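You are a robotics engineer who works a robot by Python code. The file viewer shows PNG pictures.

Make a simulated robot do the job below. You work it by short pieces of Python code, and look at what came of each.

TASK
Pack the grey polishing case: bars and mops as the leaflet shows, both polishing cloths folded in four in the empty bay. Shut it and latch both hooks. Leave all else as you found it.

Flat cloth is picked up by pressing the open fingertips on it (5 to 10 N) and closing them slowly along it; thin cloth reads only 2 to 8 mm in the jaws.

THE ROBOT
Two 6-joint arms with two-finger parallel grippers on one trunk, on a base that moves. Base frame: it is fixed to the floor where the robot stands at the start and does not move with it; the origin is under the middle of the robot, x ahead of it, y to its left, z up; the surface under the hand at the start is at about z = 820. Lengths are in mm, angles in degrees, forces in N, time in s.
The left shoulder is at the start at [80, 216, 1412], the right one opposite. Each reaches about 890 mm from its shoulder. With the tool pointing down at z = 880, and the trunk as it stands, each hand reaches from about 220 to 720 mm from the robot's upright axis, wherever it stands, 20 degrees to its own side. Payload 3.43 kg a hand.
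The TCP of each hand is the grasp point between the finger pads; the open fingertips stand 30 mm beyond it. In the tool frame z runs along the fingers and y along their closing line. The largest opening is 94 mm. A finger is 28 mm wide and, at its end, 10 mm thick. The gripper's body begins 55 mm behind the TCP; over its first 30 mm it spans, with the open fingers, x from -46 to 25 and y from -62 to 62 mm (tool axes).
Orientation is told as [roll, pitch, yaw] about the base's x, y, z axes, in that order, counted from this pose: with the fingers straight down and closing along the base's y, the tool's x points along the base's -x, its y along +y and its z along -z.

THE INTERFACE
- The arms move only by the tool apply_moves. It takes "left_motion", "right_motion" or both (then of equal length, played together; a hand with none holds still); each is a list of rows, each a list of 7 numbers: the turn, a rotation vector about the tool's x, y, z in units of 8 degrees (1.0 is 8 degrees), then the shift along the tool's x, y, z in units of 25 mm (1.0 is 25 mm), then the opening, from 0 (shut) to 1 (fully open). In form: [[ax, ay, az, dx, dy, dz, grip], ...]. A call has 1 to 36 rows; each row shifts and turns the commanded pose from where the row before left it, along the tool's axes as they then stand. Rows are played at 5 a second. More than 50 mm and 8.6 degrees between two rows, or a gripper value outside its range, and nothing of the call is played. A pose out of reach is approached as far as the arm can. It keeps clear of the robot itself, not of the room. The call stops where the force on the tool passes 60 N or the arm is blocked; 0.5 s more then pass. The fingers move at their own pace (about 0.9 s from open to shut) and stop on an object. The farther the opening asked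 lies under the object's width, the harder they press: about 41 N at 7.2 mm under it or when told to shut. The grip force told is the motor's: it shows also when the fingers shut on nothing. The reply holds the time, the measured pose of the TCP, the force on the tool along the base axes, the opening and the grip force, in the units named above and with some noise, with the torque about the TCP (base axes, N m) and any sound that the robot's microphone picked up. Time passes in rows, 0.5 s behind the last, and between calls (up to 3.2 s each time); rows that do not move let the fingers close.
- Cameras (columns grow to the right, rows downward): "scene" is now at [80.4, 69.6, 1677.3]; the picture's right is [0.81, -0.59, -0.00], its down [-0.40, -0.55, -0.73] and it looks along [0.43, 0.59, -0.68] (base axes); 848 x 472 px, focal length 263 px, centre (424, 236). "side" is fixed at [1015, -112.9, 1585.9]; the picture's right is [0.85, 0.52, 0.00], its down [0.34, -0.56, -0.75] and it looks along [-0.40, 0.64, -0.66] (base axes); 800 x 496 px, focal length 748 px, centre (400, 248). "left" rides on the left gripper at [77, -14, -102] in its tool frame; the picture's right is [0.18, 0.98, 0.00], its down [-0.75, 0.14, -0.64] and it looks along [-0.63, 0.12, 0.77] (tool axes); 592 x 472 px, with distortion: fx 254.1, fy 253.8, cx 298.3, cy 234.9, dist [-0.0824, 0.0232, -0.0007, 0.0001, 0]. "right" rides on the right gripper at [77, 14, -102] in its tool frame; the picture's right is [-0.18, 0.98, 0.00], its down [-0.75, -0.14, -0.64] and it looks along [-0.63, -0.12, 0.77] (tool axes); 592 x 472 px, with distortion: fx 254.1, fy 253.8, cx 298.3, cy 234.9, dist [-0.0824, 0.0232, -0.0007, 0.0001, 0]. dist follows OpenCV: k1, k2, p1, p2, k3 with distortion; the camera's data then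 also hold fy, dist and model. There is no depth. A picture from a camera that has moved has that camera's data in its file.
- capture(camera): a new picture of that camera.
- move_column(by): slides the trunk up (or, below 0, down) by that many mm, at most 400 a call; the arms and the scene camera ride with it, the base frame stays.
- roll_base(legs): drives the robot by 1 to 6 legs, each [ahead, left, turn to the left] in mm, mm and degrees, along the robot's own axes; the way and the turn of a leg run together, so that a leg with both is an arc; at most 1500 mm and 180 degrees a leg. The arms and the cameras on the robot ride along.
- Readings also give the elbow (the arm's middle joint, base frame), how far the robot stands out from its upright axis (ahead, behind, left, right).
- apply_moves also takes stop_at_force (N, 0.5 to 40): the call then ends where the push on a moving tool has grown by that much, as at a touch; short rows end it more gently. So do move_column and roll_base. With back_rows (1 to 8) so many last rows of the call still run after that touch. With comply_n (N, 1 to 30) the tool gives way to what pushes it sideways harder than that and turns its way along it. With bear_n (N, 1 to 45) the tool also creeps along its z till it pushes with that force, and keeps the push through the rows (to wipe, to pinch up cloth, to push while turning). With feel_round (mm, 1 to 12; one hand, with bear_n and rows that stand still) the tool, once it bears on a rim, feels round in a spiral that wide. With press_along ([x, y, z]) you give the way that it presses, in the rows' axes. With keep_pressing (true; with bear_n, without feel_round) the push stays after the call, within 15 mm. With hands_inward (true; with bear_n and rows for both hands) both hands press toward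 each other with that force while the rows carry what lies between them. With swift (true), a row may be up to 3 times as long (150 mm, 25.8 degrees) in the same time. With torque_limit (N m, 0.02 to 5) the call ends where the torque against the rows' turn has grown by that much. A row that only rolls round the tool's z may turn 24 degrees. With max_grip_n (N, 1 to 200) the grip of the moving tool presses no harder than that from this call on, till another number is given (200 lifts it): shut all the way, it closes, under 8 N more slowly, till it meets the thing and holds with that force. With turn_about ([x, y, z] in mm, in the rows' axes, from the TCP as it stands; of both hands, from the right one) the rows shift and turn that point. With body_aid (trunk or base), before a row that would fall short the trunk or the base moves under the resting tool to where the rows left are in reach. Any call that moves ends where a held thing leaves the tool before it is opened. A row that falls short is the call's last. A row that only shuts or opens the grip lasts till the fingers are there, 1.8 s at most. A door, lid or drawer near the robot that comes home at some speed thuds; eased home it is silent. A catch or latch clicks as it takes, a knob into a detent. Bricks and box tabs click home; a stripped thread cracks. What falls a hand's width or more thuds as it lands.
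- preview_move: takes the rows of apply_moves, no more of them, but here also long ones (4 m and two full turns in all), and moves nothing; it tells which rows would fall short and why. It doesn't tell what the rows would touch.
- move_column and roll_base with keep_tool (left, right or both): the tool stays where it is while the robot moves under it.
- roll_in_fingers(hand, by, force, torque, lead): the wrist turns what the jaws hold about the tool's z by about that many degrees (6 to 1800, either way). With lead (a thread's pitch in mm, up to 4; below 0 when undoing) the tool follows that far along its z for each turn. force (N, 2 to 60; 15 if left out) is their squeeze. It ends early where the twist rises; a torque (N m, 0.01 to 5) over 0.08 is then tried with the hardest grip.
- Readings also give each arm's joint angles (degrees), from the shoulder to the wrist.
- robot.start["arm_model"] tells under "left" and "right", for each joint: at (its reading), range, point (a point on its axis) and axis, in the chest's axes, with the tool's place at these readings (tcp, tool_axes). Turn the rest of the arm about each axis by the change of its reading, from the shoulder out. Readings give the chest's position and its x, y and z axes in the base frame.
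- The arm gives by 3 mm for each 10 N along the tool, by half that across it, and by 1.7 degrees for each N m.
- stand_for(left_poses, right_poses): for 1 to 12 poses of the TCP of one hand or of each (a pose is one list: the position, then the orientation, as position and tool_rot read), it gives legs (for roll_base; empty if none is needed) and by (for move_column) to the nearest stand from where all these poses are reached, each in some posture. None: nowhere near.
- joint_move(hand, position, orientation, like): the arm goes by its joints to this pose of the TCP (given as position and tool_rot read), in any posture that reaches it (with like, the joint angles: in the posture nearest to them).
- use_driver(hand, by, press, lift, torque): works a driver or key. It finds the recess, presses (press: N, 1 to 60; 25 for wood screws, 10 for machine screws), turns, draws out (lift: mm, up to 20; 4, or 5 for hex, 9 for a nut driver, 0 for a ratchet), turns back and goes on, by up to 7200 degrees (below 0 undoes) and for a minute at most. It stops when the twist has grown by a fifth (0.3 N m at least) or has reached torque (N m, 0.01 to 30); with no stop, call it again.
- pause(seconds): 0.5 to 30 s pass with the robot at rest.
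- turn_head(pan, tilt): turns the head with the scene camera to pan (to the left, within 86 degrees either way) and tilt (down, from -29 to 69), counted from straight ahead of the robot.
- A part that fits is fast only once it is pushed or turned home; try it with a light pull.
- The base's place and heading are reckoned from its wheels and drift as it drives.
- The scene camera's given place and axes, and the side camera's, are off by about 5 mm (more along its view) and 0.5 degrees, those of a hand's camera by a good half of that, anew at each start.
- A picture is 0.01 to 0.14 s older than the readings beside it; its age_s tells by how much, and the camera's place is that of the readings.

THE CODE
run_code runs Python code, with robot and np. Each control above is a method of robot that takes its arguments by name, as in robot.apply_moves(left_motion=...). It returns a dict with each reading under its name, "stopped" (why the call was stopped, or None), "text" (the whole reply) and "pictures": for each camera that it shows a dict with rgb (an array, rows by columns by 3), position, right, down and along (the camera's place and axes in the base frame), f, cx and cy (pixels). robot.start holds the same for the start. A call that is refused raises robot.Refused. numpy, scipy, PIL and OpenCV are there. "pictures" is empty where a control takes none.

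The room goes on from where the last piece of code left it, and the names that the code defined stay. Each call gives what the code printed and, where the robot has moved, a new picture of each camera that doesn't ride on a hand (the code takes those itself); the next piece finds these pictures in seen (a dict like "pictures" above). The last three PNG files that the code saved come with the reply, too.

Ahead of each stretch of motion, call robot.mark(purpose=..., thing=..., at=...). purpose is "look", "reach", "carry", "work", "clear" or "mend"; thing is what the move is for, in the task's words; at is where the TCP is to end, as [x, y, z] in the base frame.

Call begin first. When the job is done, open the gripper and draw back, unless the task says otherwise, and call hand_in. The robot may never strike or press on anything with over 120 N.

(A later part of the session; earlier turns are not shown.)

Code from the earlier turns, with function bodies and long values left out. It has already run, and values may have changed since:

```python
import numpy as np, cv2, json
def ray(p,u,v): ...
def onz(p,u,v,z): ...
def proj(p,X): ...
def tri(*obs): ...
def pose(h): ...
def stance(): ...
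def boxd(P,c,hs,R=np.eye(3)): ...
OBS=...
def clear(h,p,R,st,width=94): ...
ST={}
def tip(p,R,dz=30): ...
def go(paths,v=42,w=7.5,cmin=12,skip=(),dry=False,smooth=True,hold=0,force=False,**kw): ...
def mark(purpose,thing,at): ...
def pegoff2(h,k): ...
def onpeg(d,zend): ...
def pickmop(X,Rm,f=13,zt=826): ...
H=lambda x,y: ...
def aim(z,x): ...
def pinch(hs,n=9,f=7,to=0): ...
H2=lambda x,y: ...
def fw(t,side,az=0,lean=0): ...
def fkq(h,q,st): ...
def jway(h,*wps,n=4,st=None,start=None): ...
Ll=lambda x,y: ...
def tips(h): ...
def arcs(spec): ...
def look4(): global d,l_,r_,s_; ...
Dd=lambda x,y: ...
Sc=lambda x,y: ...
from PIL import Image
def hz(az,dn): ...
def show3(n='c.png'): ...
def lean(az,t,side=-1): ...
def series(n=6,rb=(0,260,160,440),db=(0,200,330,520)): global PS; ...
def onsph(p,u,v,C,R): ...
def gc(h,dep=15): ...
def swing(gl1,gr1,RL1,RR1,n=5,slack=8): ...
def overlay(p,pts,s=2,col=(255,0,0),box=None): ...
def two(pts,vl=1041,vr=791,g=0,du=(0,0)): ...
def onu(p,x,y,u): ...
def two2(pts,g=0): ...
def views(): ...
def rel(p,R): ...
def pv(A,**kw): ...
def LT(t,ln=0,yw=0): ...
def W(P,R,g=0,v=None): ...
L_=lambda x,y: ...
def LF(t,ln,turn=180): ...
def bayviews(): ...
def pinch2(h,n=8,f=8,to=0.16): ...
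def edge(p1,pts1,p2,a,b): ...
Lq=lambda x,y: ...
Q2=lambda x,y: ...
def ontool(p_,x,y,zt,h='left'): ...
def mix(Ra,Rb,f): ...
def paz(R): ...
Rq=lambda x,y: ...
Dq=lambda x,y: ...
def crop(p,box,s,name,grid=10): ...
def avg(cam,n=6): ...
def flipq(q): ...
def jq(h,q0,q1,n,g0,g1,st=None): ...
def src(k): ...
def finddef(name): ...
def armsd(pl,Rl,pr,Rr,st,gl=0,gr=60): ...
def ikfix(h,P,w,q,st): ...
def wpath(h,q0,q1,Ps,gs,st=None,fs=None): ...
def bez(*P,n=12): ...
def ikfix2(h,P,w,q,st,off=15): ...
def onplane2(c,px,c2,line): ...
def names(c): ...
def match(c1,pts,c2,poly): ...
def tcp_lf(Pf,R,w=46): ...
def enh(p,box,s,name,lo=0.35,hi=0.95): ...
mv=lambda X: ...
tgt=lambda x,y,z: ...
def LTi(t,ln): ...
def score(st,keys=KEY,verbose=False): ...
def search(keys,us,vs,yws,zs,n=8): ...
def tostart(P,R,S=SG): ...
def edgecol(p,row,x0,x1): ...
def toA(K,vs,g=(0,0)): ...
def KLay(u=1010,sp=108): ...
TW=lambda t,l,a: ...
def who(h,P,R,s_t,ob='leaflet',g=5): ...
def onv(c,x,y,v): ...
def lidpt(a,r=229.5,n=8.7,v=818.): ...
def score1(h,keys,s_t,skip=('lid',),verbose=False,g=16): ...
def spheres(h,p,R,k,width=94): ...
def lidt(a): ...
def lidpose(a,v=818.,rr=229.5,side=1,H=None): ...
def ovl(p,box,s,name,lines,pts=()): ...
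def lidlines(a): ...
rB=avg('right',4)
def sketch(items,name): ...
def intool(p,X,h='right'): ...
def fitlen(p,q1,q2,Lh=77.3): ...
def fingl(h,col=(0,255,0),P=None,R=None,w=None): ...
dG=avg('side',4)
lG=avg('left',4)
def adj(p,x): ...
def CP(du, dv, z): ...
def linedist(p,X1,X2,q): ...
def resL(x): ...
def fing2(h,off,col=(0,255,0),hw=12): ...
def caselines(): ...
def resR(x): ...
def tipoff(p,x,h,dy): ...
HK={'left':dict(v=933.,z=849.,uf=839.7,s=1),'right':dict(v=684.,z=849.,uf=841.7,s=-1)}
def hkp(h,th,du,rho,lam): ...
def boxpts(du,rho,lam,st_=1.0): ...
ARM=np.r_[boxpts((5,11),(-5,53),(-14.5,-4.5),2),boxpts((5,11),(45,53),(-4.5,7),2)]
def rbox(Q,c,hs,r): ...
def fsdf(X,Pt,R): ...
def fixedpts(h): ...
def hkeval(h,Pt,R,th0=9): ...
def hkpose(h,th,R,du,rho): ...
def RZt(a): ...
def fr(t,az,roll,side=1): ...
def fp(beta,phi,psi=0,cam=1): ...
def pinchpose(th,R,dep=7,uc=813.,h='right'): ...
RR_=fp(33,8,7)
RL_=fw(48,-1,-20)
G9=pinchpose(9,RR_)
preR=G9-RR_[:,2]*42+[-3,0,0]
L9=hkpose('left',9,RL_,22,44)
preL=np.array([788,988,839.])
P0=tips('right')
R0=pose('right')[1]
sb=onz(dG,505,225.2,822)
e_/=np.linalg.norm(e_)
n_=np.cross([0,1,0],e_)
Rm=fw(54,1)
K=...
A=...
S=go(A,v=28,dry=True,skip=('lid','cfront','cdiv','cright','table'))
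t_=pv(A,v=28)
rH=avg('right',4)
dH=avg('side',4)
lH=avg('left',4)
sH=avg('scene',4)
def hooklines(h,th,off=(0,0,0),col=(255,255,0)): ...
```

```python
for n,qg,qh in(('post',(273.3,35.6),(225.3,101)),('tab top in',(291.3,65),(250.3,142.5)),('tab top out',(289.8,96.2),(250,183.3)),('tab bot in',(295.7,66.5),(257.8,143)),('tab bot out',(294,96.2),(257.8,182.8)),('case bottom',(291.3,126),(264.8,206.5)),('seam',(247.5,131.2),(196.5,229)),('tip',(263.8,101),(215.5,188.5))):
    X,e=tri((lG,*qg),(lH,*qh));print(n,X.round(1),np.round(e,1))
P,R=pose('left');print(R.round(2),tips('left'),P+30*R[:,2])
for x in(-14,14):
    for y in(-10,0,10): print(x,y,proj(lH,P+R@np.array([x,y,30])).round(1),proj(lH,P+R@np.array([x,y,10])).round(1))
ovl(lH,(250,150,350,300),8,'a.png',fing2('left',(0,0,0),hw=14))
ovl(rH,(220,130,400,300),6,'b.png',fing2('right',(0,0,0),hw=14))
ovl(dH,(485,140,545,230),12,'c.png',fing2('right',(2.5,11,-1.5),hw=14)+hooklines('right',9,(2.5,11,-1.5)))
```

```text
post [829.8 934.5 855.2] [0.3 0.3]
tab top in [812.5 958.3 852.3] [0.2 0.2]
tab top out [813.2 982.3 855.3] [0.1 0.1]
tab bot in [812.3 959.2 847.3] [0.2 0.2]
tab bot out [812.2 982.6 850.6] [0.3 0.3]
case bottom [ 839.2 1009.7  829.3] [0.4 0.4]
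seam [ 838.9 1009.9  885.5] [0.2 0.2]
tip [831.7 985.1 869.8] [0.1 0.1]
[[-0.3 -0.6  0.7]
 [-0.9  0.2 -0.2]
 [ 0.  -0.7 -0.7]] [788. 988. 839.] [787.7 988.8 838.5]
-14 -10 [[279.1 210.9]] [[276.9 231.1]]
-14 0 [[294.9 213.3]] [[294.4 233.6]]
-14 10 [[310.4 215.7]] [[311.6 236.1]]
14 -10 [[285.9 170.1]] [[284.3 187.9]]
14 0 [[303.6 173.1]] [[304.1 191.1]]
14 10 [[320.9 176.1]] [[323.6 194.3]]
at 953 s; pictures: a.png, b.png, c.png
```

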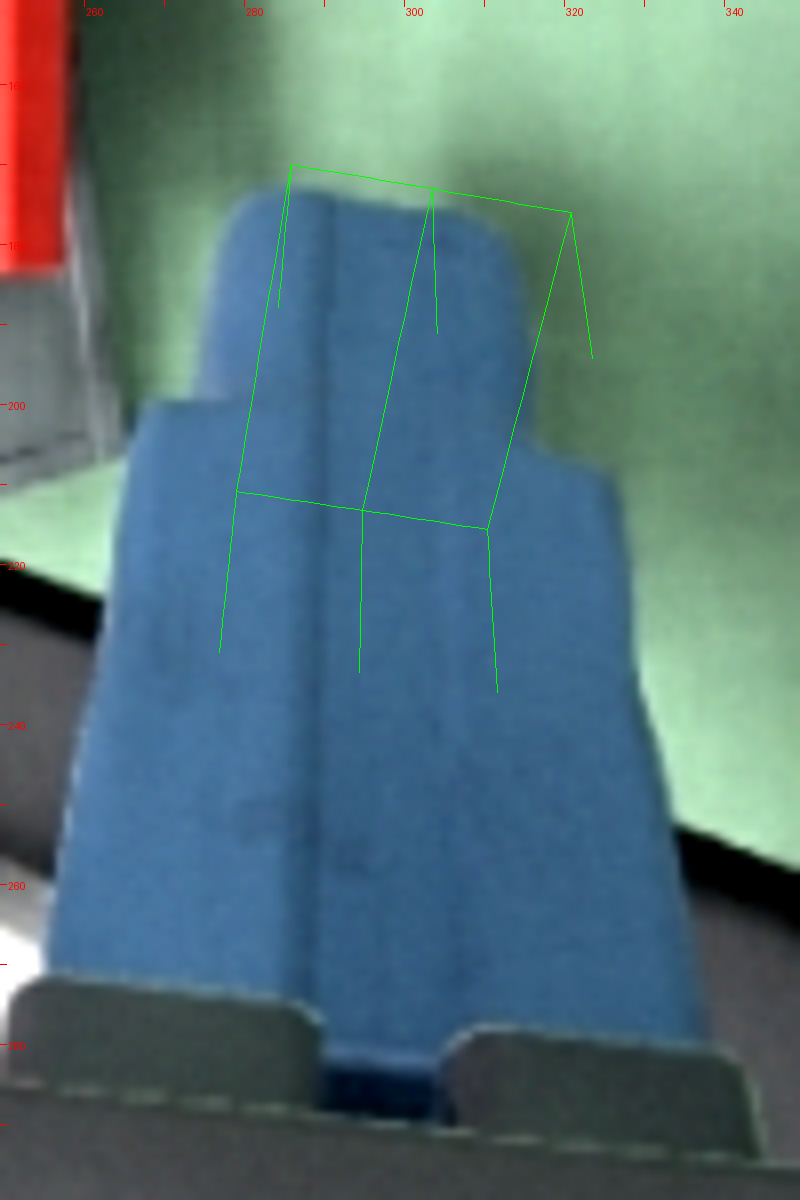

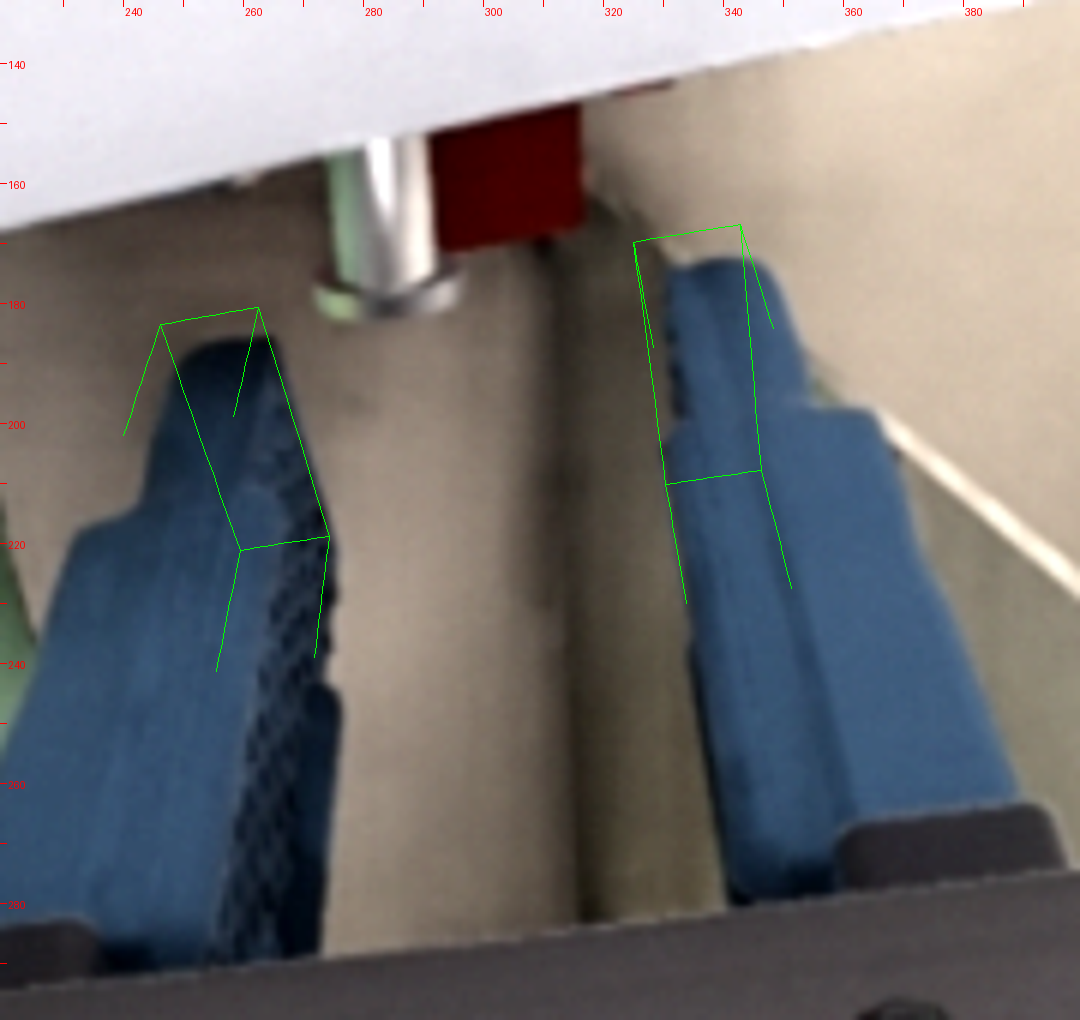

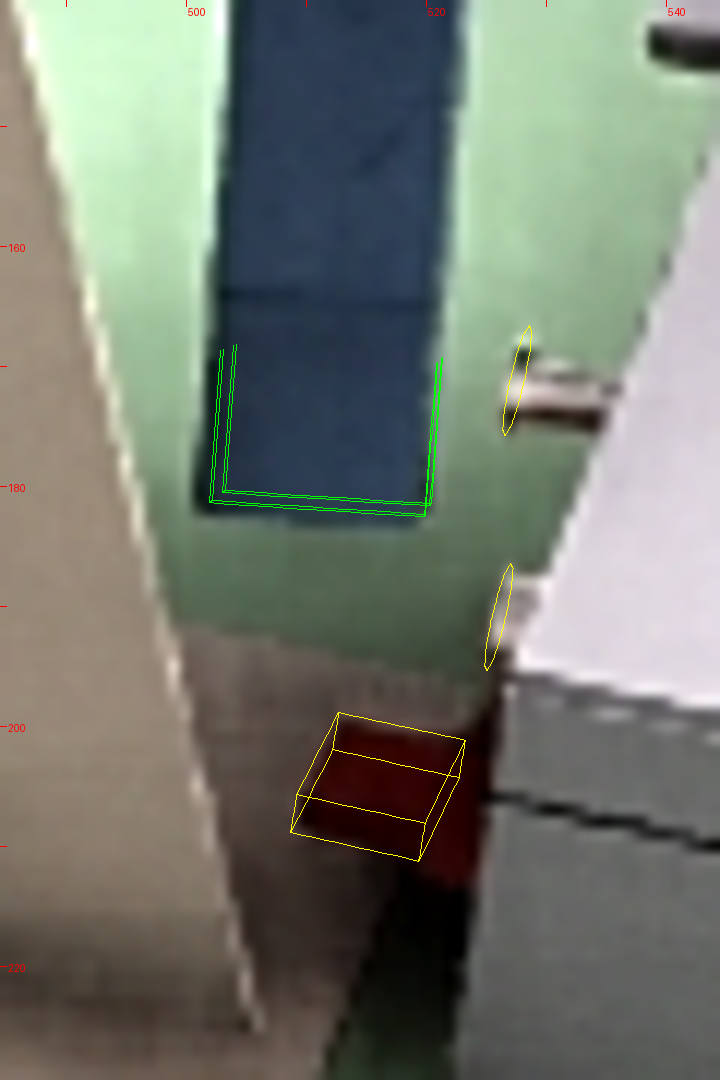

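```python
def fsdf(X,Pt,R):
    Q=(X-Pt)@R
    return np.minimum(rbox(Q,(0,0,-15),(14,10,15),2.5),rbox(Q,(0,0,-53),(14,14.5,30),2))
FC=np.array([[x,y,z] for x in(-11.5,11.5) for y in(-7.5,7.5) for z in(-2.5,-23)]+[[x,y,z] for x in(-11.5,11.5) for y in(-12,12) for z in(-25,-60)])
HK['left']=dict(v=933.5,z=849.8,uf=840.3,s=1);HK['right']=dict(v=686.,z=848.3,uf=843.2,s=-1)
PL=[]
for th,du,rho in((9,22,44),(16,19,44),(26,16.5,43),(40,15,42),(55,15,40),(70,15,38),(82,15,37),(90,15,36)):
    Pt=hkpose('left',th,RL_,du,rho);PL.append(Pt);print(th,Pt.round(1),hkeval('left',Pt,RL_,th-3))
A={'left':[W((799,983,833),RL_,0,6)]+[W(p_,RL_,0,5) for p_ in PL]}
S=go(A,v=5,dry=True,skip=('lid','cfront','cdiv','cright','table'));print(np.array([s[0]+30*s[1][:,2] for s in S['left']]).round(1))
print(pv(A,v=5))
```

```text
9 [808.9 980.7 833. ] {'th': 9.5, 'gap': np.float64(0.3), 'at': [28.0, 48.0, -13.0], 'n': [0.63, -0.23, 0.74], 'arm': np.float64(11.8), 'pin': np.float64(32.5), 'low': np.float64(826.6), 'umax': np.float64(818.3)}
16 [811.9 982.9 837.2] {'th': 16.5, 'gap': np.float64(0.3), 'at': [28.0, 48.0, -13.0], 'n': [0.63, -0.23, 0.74], 'arm': np.float64(10.5), 'pin': np.float64(32.1), 'low': np.float64(830.8), 'umax': np.float64(821.3)}
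26 [814.4 984.6 843. ] {'th': 26.5, 'gap': np.float64(0.1), 'at': [28.0, 38.0, -13.0], 'n': [0.61, -0.28, 0.74], 'arm': np.float64(11.4), 'pin': np.float64(32.2), 'low': np.float64(836.6), 'umax': np.float64(823.8)}
40 [815.9 985.1 853.6] {'th': 40.5, 'gap': np.float64(0.2), 'at': [28.0, 41.0, -13.0], 'n': [0.4, -0.63, 0.66], 'arm': np.float64(11.5), 'pin': np.float64(33.4), 'low': np.float64(847.2), 'umax': np.float64(825.3)}
55 [815.9 981.  865.4] {'th': 55.5, 'gap': np.float64(0.3), 'at': [28.0, 43.0, -13.0], 'n': [0.3, -0.74, 0.6], 'arm': np.float64(11.4), 'pin': np.float64(30.9), 'low': np.float64(859.0), 'umax': np.float64(825.3)}
70 [815.9 973.5 875.7] {'th': 70.5, 'gap': np.float64(0.2), 'at': [25.0, 41.0, -13.0], 'n': [0.07, -0.91, 0.41], 'arm': np.float64(11.3), 'pin': np.float64(21.1), 'low': np.float64(869.3), 'umax': np.float64(825.3)}
82 [815.9 966.4 882.5] {'th': 82.5, 'gap': np.float64(0.3), 'at': [25.0, 42.0, -13.0], 'n': [-0.02, -1.0, 0.03], 'arm': np.float64(11.4), 'pin': np.float64(14.5), 'low': np.float64(876.1), 'umax': np.float64(825.3)}
90 [815.9 960.5 885.8] {'th': 90.5, 'gap': np.float64(0.2), 'at': [25.0, 43.0, -13.0], 'n': [-0.02, -1.0, -0.0], 'arm': np.float64(11.3), 'pin': np.float64(10.7), 'low': np.float64(879.4), 'umax': np.float64(825.3)}
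check {'left': {'rows': 20, 'clear': (152, 'leaflet2', 8), 'D': 516, 'bad': []}}
[[789.2 987.5 838.4]
 [792.7 985.9 836.4]
 [797.4 983.9 834.3]
 [802.  982.4 833.2]
 [806.4 981.6 833.5]
 [809.9 982.  835.4]
 [812.4 983.2 838.8]
 [814.1 984.4 843.1]
 [815.  984.8 847.7]
 [815.6 984.7 852.3]
 [815.9 983.8 856.9]
 [815.9 982.3 861.5]
 [815.9 980.4 865.8]
 [815.9 977.8 869.8]
 [815.9 974.9 873.6]
 [815.9 971.8 877.2]
 [815.9 968.4 880.5]
 [815.9 964.6 883.3]
 [815.9 961.5 885.2]
 [815.9 960.5 885.8]]
every row is in reach
at 953 s; pictures: scene, side
```

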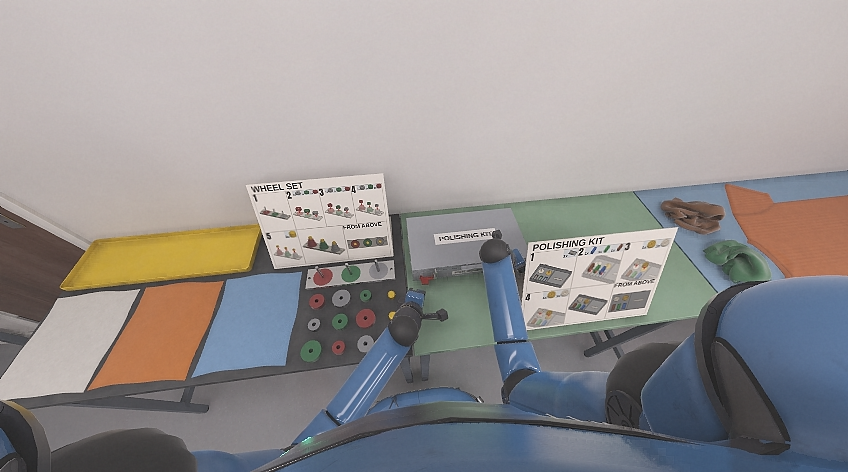

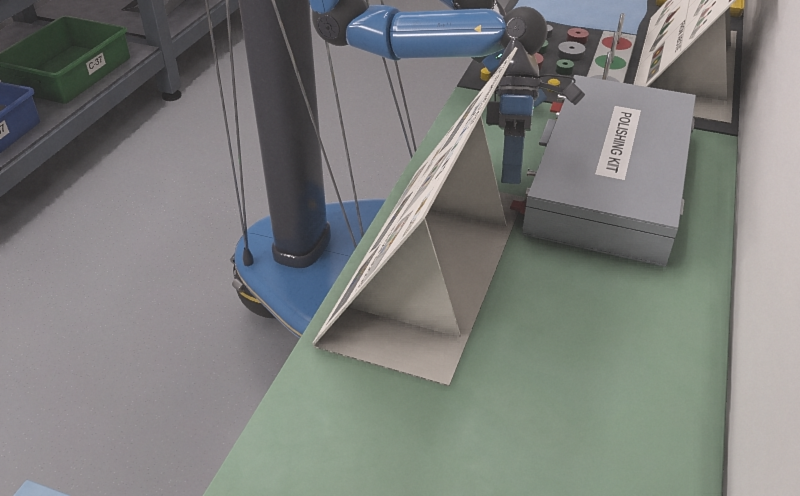

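```python
mark('work','left hook',tip(PL[-1],RL_))
r=go(A,v=5,skip=('lid','cfront','cdiv','cright','table'),stop_at_force=9)
lI=avg('left',4);dI=avg('side',4)
print(tips('left'),pose('left')[0]+30*pose('left')[1][:,2])
ovl(lI,(190,70,400,260),6,'a.png',[])
ovl(dI,(510,60,600,140),10,'b.png',[])
```

```text
left [795.5 969.9 905. ] [-47.7  -0.1  70. ] w 0.0 g 31.5 F [-0.1  1.4 -0.1]
t 957.1 stopped None stance [ 324.9 1024.1    1.6 1399. ]
  > left joints allow a turn about the tool's z of: [280.0, -50.0]
  > heard: click
  > stops so far: 1
[815.9 960.5 885.8] [816.4 962.4 884.8]
at 957 s; pictures: scene, side, a.png, b.png
```

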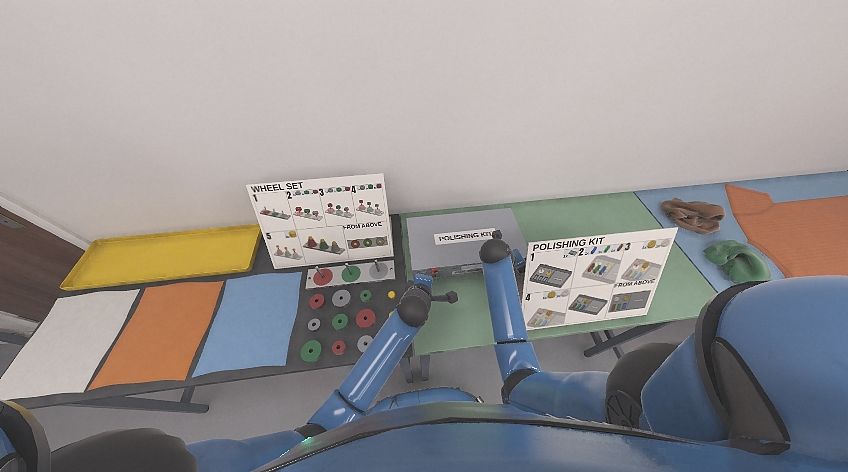

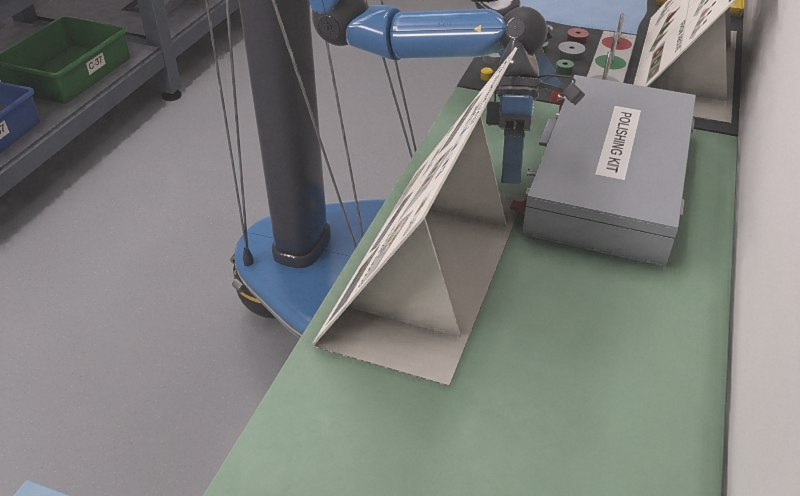

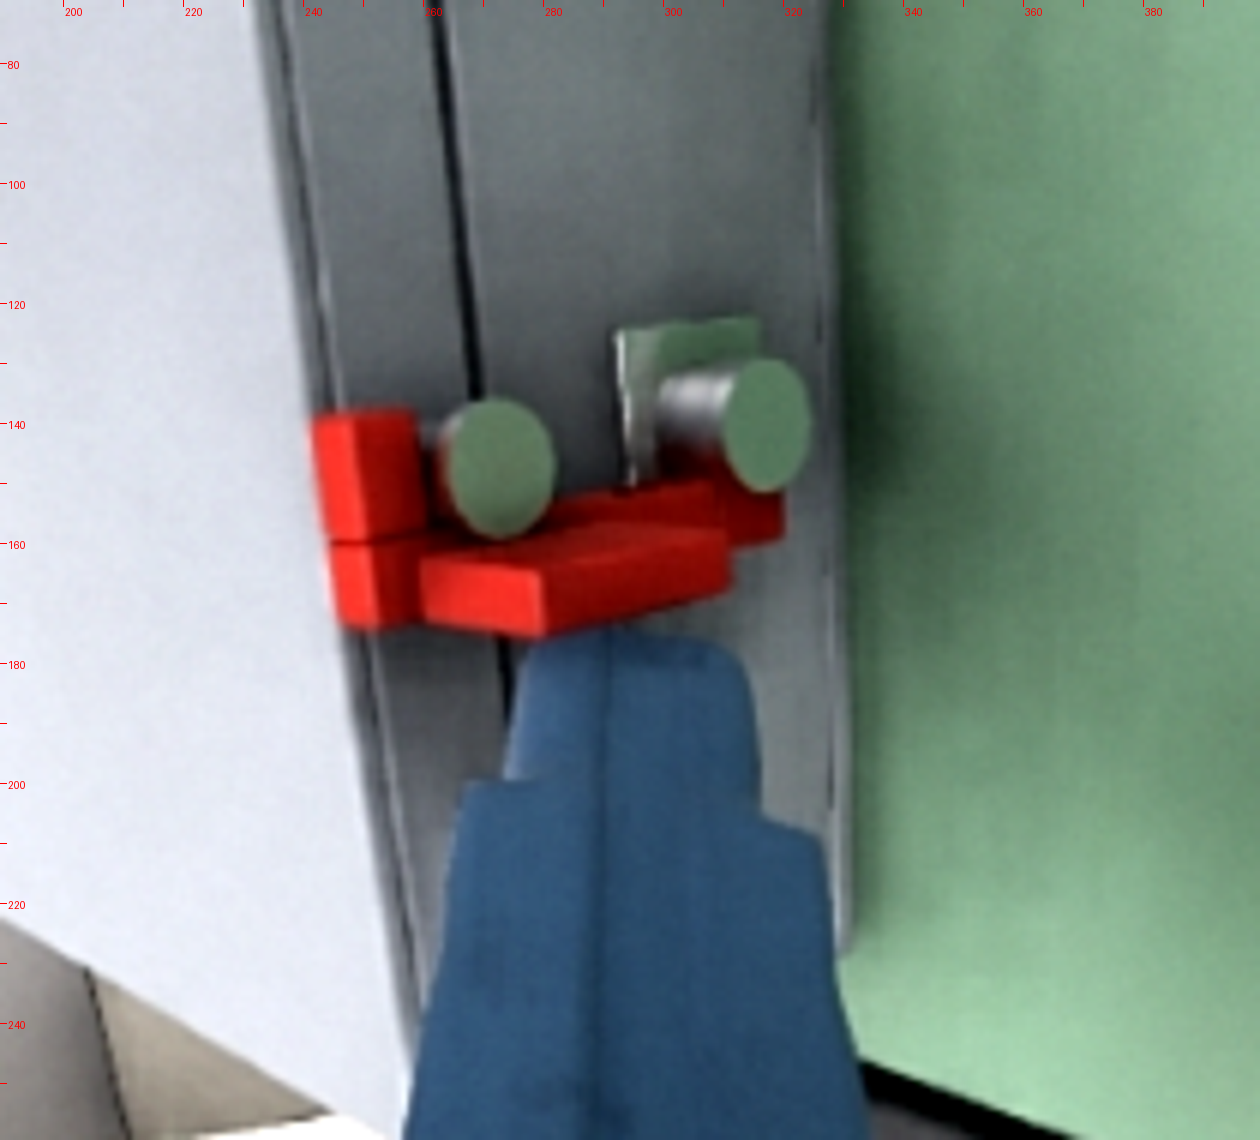

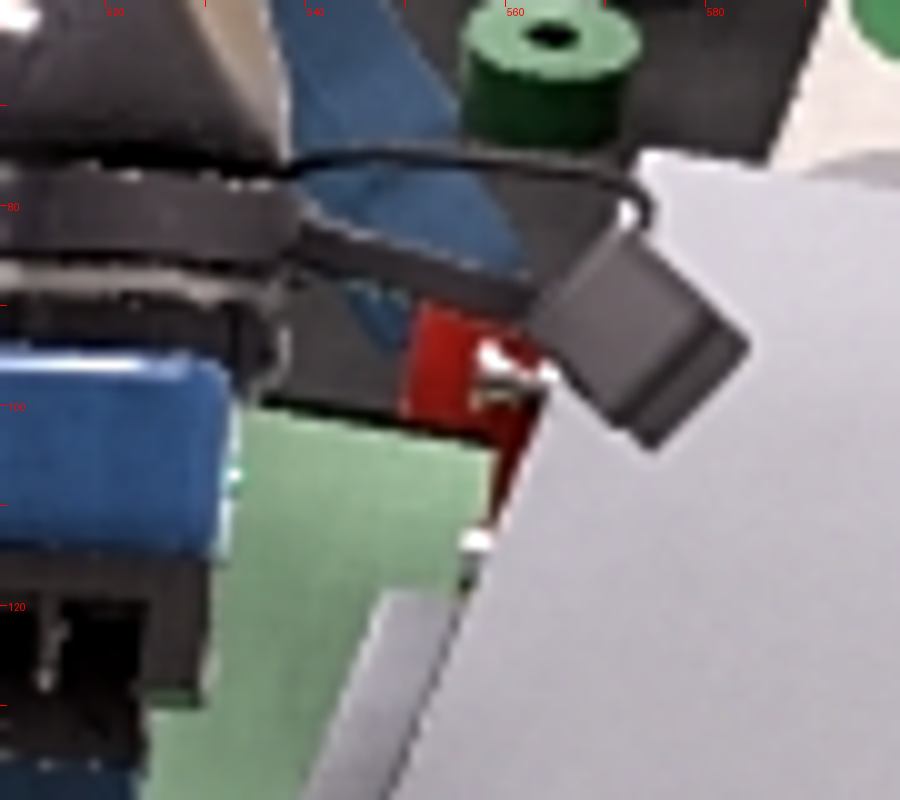

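```python
def onu(p,x,y,u):
    o,dd=ray(p,x,y);return o+dd*(u-o[0])/dd[0]
post=onu(lI,317.3,140.3,829.8);pin=onu(lI,272.8,147.3,827.8)
print(post,pin,np.degrees(np.arctan2(pin[2]-post[2],pin[1]-post[1])))
for n,a_,b_,u in(('tab inner',(310.3,157.7),(279.3,164.3),812.6),('tab outer',(311,167.5),(279.8,175),812.6),('arm outer',(319.8,158.7),(252.3,174),831.5),('arm inner',(309.5,149.2),(251,159.3),831.5)):
    a1=onu(lI,*a_,u);b1=onu(lI,*b_,u);print(n,a1-post,b1-post,np.degrees(np.arctan2(b1[2]-a1[2],b1[1]-a1[1])).round(1))
for n,a_,b_,u in(('open: tab top',(250.3,142.5),(250,183.3),812.6),('open: arm',(232,115),(232.3,188),831.5)):
    a1=onu(lH,*a_,u);b1=onu(lH,*b_,u);print(n,a1-post,b1-post,np.degrees(np.arctan2(b1[2]-a1[2],b1[1]-a1[1])).round(1))
ovl(lI,(230,115,335,190),14,'a.png',[])
```

```text
[829.8 935.  853.4] [827.8 935.  892.4] 89.98922053053036
tab inner [-17.2   6.8  24.6] [-17.2   6.9  47.4] 89.6
tab outer [-17.2  12.4  24.3] [-17.2  12.4  47.6] 89.9
arm outer [ 1.7 12.7 -3.9] [ 1.7 13.1 52.3] 89.6
arm inner [1.7 5.1 5.9] [ 1.7  5.  52. ] 90.2
open: tab top [-17.2  23.5  -1.3] [-17.2  47.1   2.4] 9.0
open: arm [ 1.7  7.6 -2.5] [ 1.7 52.3  4.9] 9.4
at 957 s; pictures: a.png
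```

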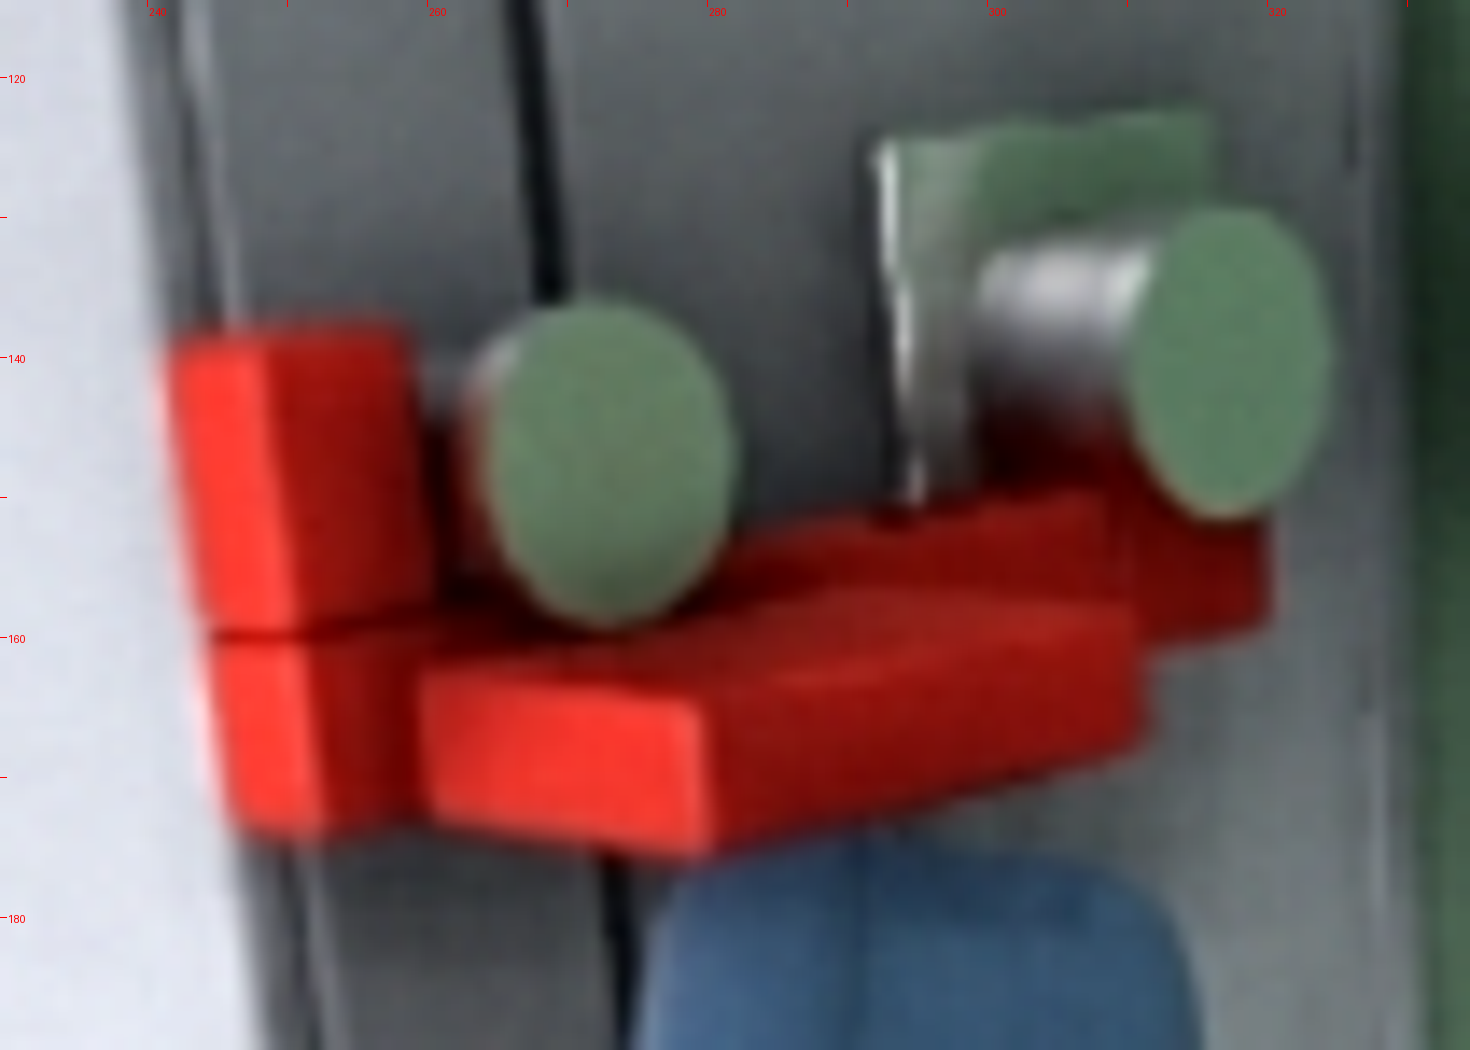

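```python
TAB=boxpts((11,28),(23.5,47.6),(-12.5,-6.9))
def f2sdf(X,Pt,R,w,s):
    Q=(X-Pt)@R
    return np.minimum(rbox(Q,(0,s*(w/2+5),-15),(14,5,15),1.5),rbox(Q,(0,s*(w/2+7.5),-53),(14,7.5,30),2))
RR2=fp(30,8,7)
def rpose(th,R,uc=813.,dl=5.,bias=0.,wmin=0):
    X=hkp('right',th,*TAB.T);X=X[X[:,0]<uc+13];Q=X@R
    ymax,ymin=Q[:,1].max(),Q[:,1].min();w=max(ymax-ymin,wmin)
    # axial place from the outer corner that touches (kept continuous over the flat)
    c1=hkp('right',th,HK['right']['uf']-uc,47.6,-6.9)@R[:,2];c2=hkp('right',th,HK['right']['uf']-uc,47.6,-12.5)@R[:,2]
    zc=(c1 if th<=30 else c2-5.6)+dl
    yc=ymax-w/2+bias
    M=np.array([R[:,1],R[:,2],[1,0,0]]);return np.linalg.solve(M,[yc,zc,uc]),w,ymax-ymin
def lowz(Pt,R,w):
    C=np.array([[x,s*y,-1.5] for x in(-12.5,12.5) for s in(-1,1) for y in(w/2+1.5,w/2+8.5)])@R.T+Pt;return C[:,2].min()-1.5,C[:,1].min()-1.5
PR=[]
for th,dl,b in((9,5.5,1),(20,6.5,1),(30,7.5,.5),(42,9,0),(54,10.5,-.5),(66,11.5,-.5),(78,12,-.5),(90,12,-.5)):
    Pt,w,wt=rpose(th,RR2,dl=dl,bias=b,wmin=25);PR.append(Pt)
    k=clear('right',tip(Pt,RR2),RR2,stance(),w);big=k['P'][:-20]
    print(th,Pt.round(1),'w',round(w,1),round(wt,1),'arm',[round(f2sdf(hkp('right',th,*ARM.T),Pt,RR2,w,s).min(),1) for s in(-1,1)],'pin',[round(f2sdf(fixedpts('right'),Pt,RR2,w,s).min(),1) for s in(-1,1)],'low',np.round(lowz(Pt,RR2,33 if th==9 else w),1),'leaf',round(k['c']['leaflet']),round(k['c']['leafsup']),'lid',round(boxd(big,*OBS['lid']).min()),k['q'].round())
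```

```text
9 [813. 644. 839.] w 25.5 25.5 arm [np.float64(7.9), np.float64(3.5)] pin [np.float64(9.6), np.float64(18.5)] low [825.3 619.8] leaf 21 4 lid 21 [  9.   3.   0.  94. -28. -84. 163.]
20 [813.  644.6 847.2] w 25.8 25.8 arm [np.float64(7.4), np.float64(3.6)] pin [np.float64(9.7), np.float64(21.4)] low [835.4 623.5] leaf 19 6 lid 23 [  9.   3.   0.  96. -28. -86. 162.]
30 [813.  646.7 854.3] w 25.2 25.2 arm [np.float64(7.4), np.float64(3.5)] pin [np.float64(8.6), np.float64(22.4)] low [842.5 625.8] leaf 18 9 lid 26 [  9.   3.   0.  97. -28. -87. 162.]
42 [813.  650.4 862.2] w 25.8 25.8 arm [np.float64(7.4), np.float64(3.4)] pin [np.float64(7.5), np.float64(23.0)] low [850.3 629.3] leaf 18 13 lid 30 [  8.   3.   0.  98. -28. -88. 162.]
54 [813.  655.6 869.3] w 25.4 25.4 arm [np.float64(7.5), np.float64(3.5)] pin [np.float64(6.2), np.float64(21.5)] low [857.5 634.6] leaf 20 18 lid 35 [  8.   3.   0. 100. -29. -90. 162.]
66 [813.  662.2 875.8] w 25 24.0 arm [np.float64(8.9), np.float64(3.8)] pin [np.float64(4.9), np.float64(18.6)] low [864.1 641.4] leaf 21 25 lid 39 [  7.   3.   0. 101. -29. -91. 162.]
78 [813.  670.6 880.9] w 25 21.6 arm [np.float64(11.6), np.float64(4.0)] pin [np.float64(3.9), np.float64(13.8)] low [869.2 649.8] leaf 21 33 lid 43 [  5.   3.   0. 102. -29. -93. 163.]
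90 [813.  680.2 884.6] w 25 18.3 arm [np.float64(12.0), np.float64(4.0)] pin [np.float64(5.1), np.float64(7.2)] low [872.9 659.4] leaf 22 43 lid 46 [  4.   3.   0. 102. -29. -94. 164.]
at 957 s; pictures: none, as the robot has not moved
```

```python
PR=[p_-[0.5,0,0] for p_ in PR]
A={'right':[W(PR[0]-RR2[:,2]*20+[-0.5,0,0],RR2,33/94,7),W(PR[0],RR2,33/94,4)]}
S=go(A,v=7,dry=True,cmin=0,skip=('lid','cfront','cdiv','cright','table'))
t_=pv(A,v=7);print(t_);assert 'every row' in t_
mark('reach','right hook',tip(PR[0],RR2))
r=go(A,v=7,cmin=0,skip=('lid','cfront','cdiv','cright','table'),stop_at_force=7,hold=1)
rJ=avg('right',4);dJ=avg('side',4)
print(tips('right'),pose('right')[0]+30*pose('right')[1][:,2])
ovl(rJ,(200,120,400,300),6,'a.png',[])
ovl(dJ,(485,150,545,235),12,'c.png',[])
```

```text
check {'right': {'rows': 11, 'clear': (2, 'leafsup', 10), 'D': 517, 'bad': []}}
every row is in reach
right [808.8 660.3 864.8] [  30.9    3.1 -169.9] w 33.3 g 0.1 F [ 1.7  0.6 -0.7]
t 959.8 stopped None stance [ 324.8 1024.     1.6 1399.1]
  > right joints allow a turn about the tool's z of: [10.0, -330.0]
  > stops so far: 1
[812.5 644.  839. ] [812.8 645.4 839.1]
at 960 s; pictures: scene, side, a.png, c.png
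```

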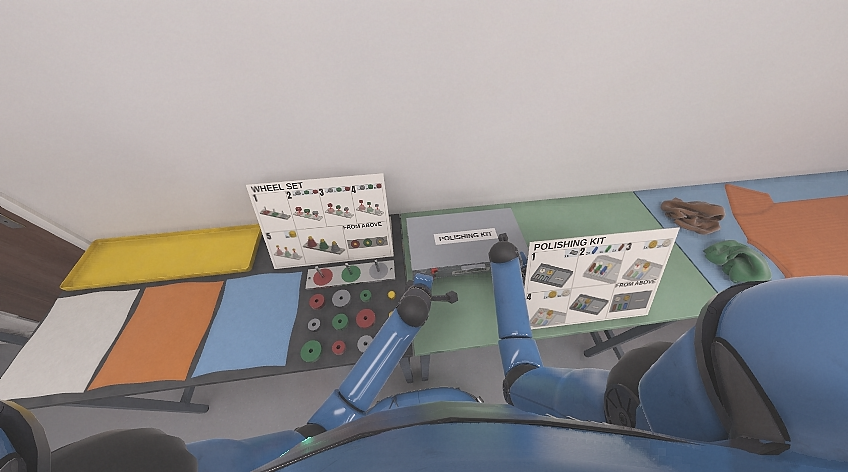

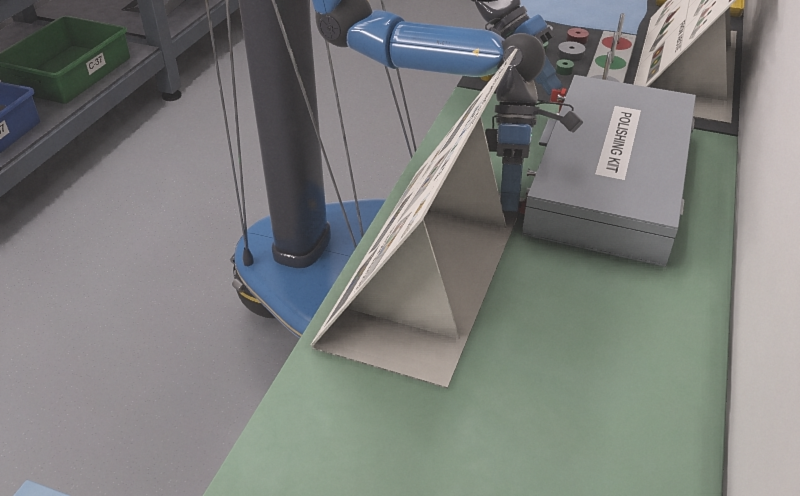

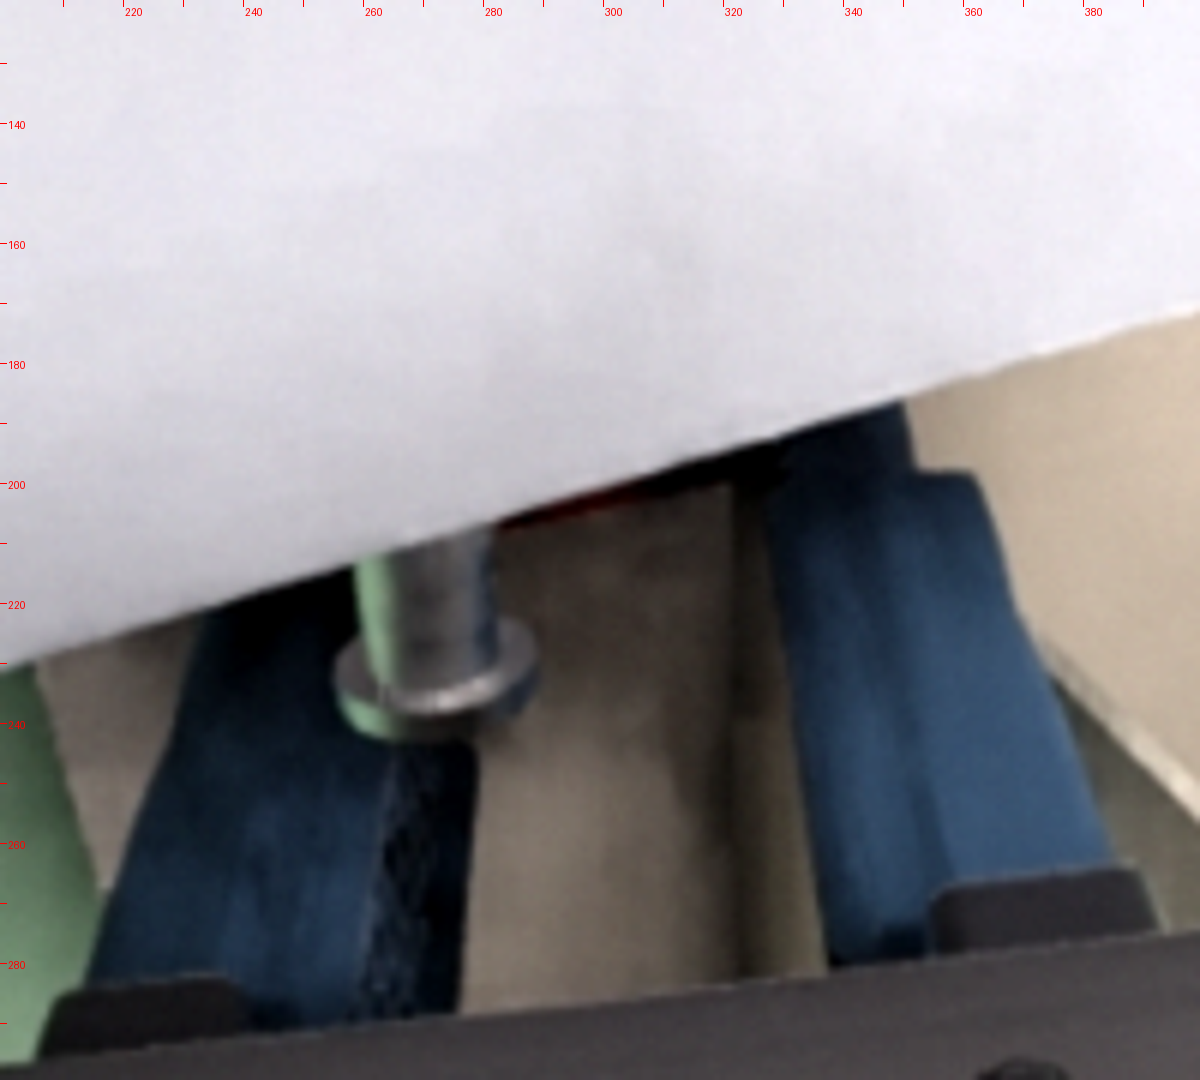

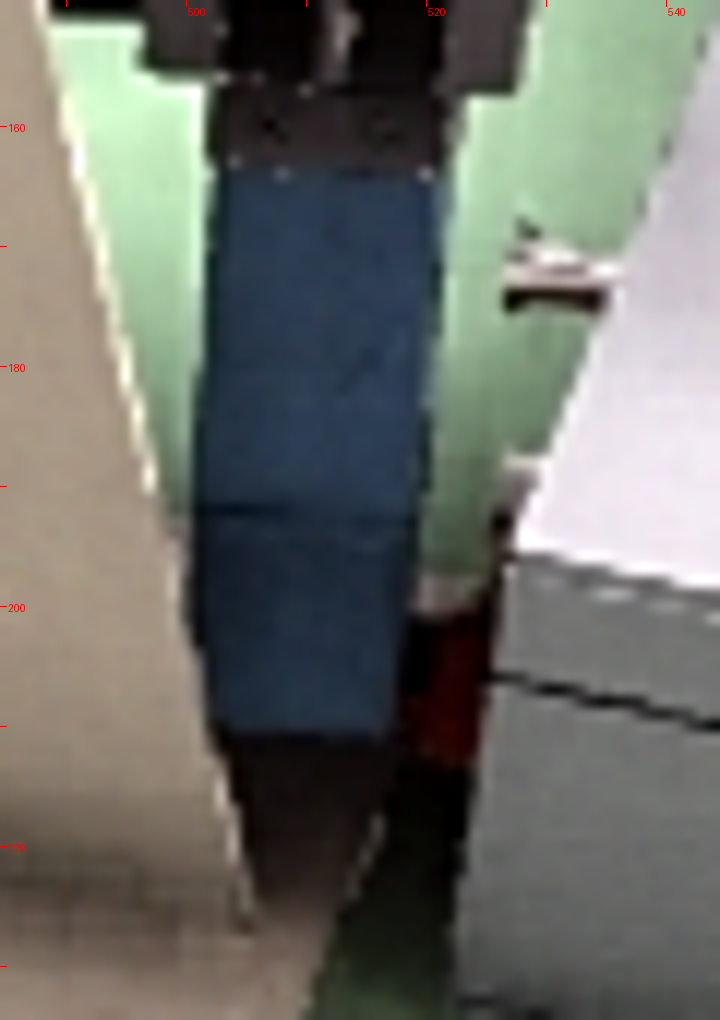

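```python
def pair(p,q,box,s):
    i1=ovl(p,box,s,None,[]);i2=ovl(q,box,s,None,[]);im=Image.new('RGB',(i1.width*2,i1.height));im.paste(i1,(0,0));im.paste(i2,(i1.width,0));return im
pair(dI,dJ,(470,20,560,140),9).save('a.png')
pair(dI,dJ,(480,170,540,240),13).save('b.png')
g1=cv2.cvtColor(dI['rgb'].astype('u1'),cv2.COLOR_RGB2GRAY);g2=cv2.cvtColor(dJ['rgb'].astype('u1'),cv2.COLOR_RGB2GRAY)
pts=np.array([[314,343],[449,383],[459,333],[427,218],[505,224],[667,263],[694,95]],'f4')
p2,st_,err=cv2.calcOpticalFlowPyrLK(g1,g2,pts.reshape(-1,1,2),None,winSize=(15,15),maxLevel=2)
for a_,b_,z_ in zip(pts,p2[:,0],(825,822,822,1090,822,820,896)): print(a_,(b_-a_).round(1),(onz(dJ,*b_,z_)-onz(dI,*a_,z_)).round(1))
sJ=avg('scene',4);pair(sH,sJ,(480,220,690,340),4).save('c.png')
print(who('right',tips('right'),pose('right')[1],stance(),'leaflet',33),who('right',tips('right'),pose('right')[1],stance(),'leafsup',33))
print(ST['right_joint angles'],ST['right_elbow'],ST['right_ft_torque'])
```

```text
[314. 343.] [-1.7  1.4] [-1.  -3.1 -0. ]
[449. 383.] [-1.7  2.2] [-0.9 -4.1  0. ]
[459. 333.] [-2.   2.3] [-1.3 -5.   0. ]
[427. 218.] [-1.6  1.2] [-1.  -2.5  0. ]
[505. 224.] [-0.5  2.2] [ 0.7 -5.7  0. ]
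[667. 263.] [-0.1  0. ] [-0.1 -0.1  0. ]
[694.  95.] [ 0. -0.] [0. 0. 0.]
[(22, [-0.0, 0.0, -158.0]), (22, [-0.0, -0.0, -182.0]), (23, [-16.0, -5.0, -207.0])] [(2, [-6.0, 23.0, 22.0]), (8, [-6.0, 23.0, 10.0]), (11, [6.0, 23.0, 22.0])]
[9.1, 2.6, 0.0, 94.4, -28.4, -84.6, 162.8] [287.0, 888.0, 1039.0] [-0.02, 0.35, -0.14]
at 960 s; pictures: a.png, b.png, c.png
```

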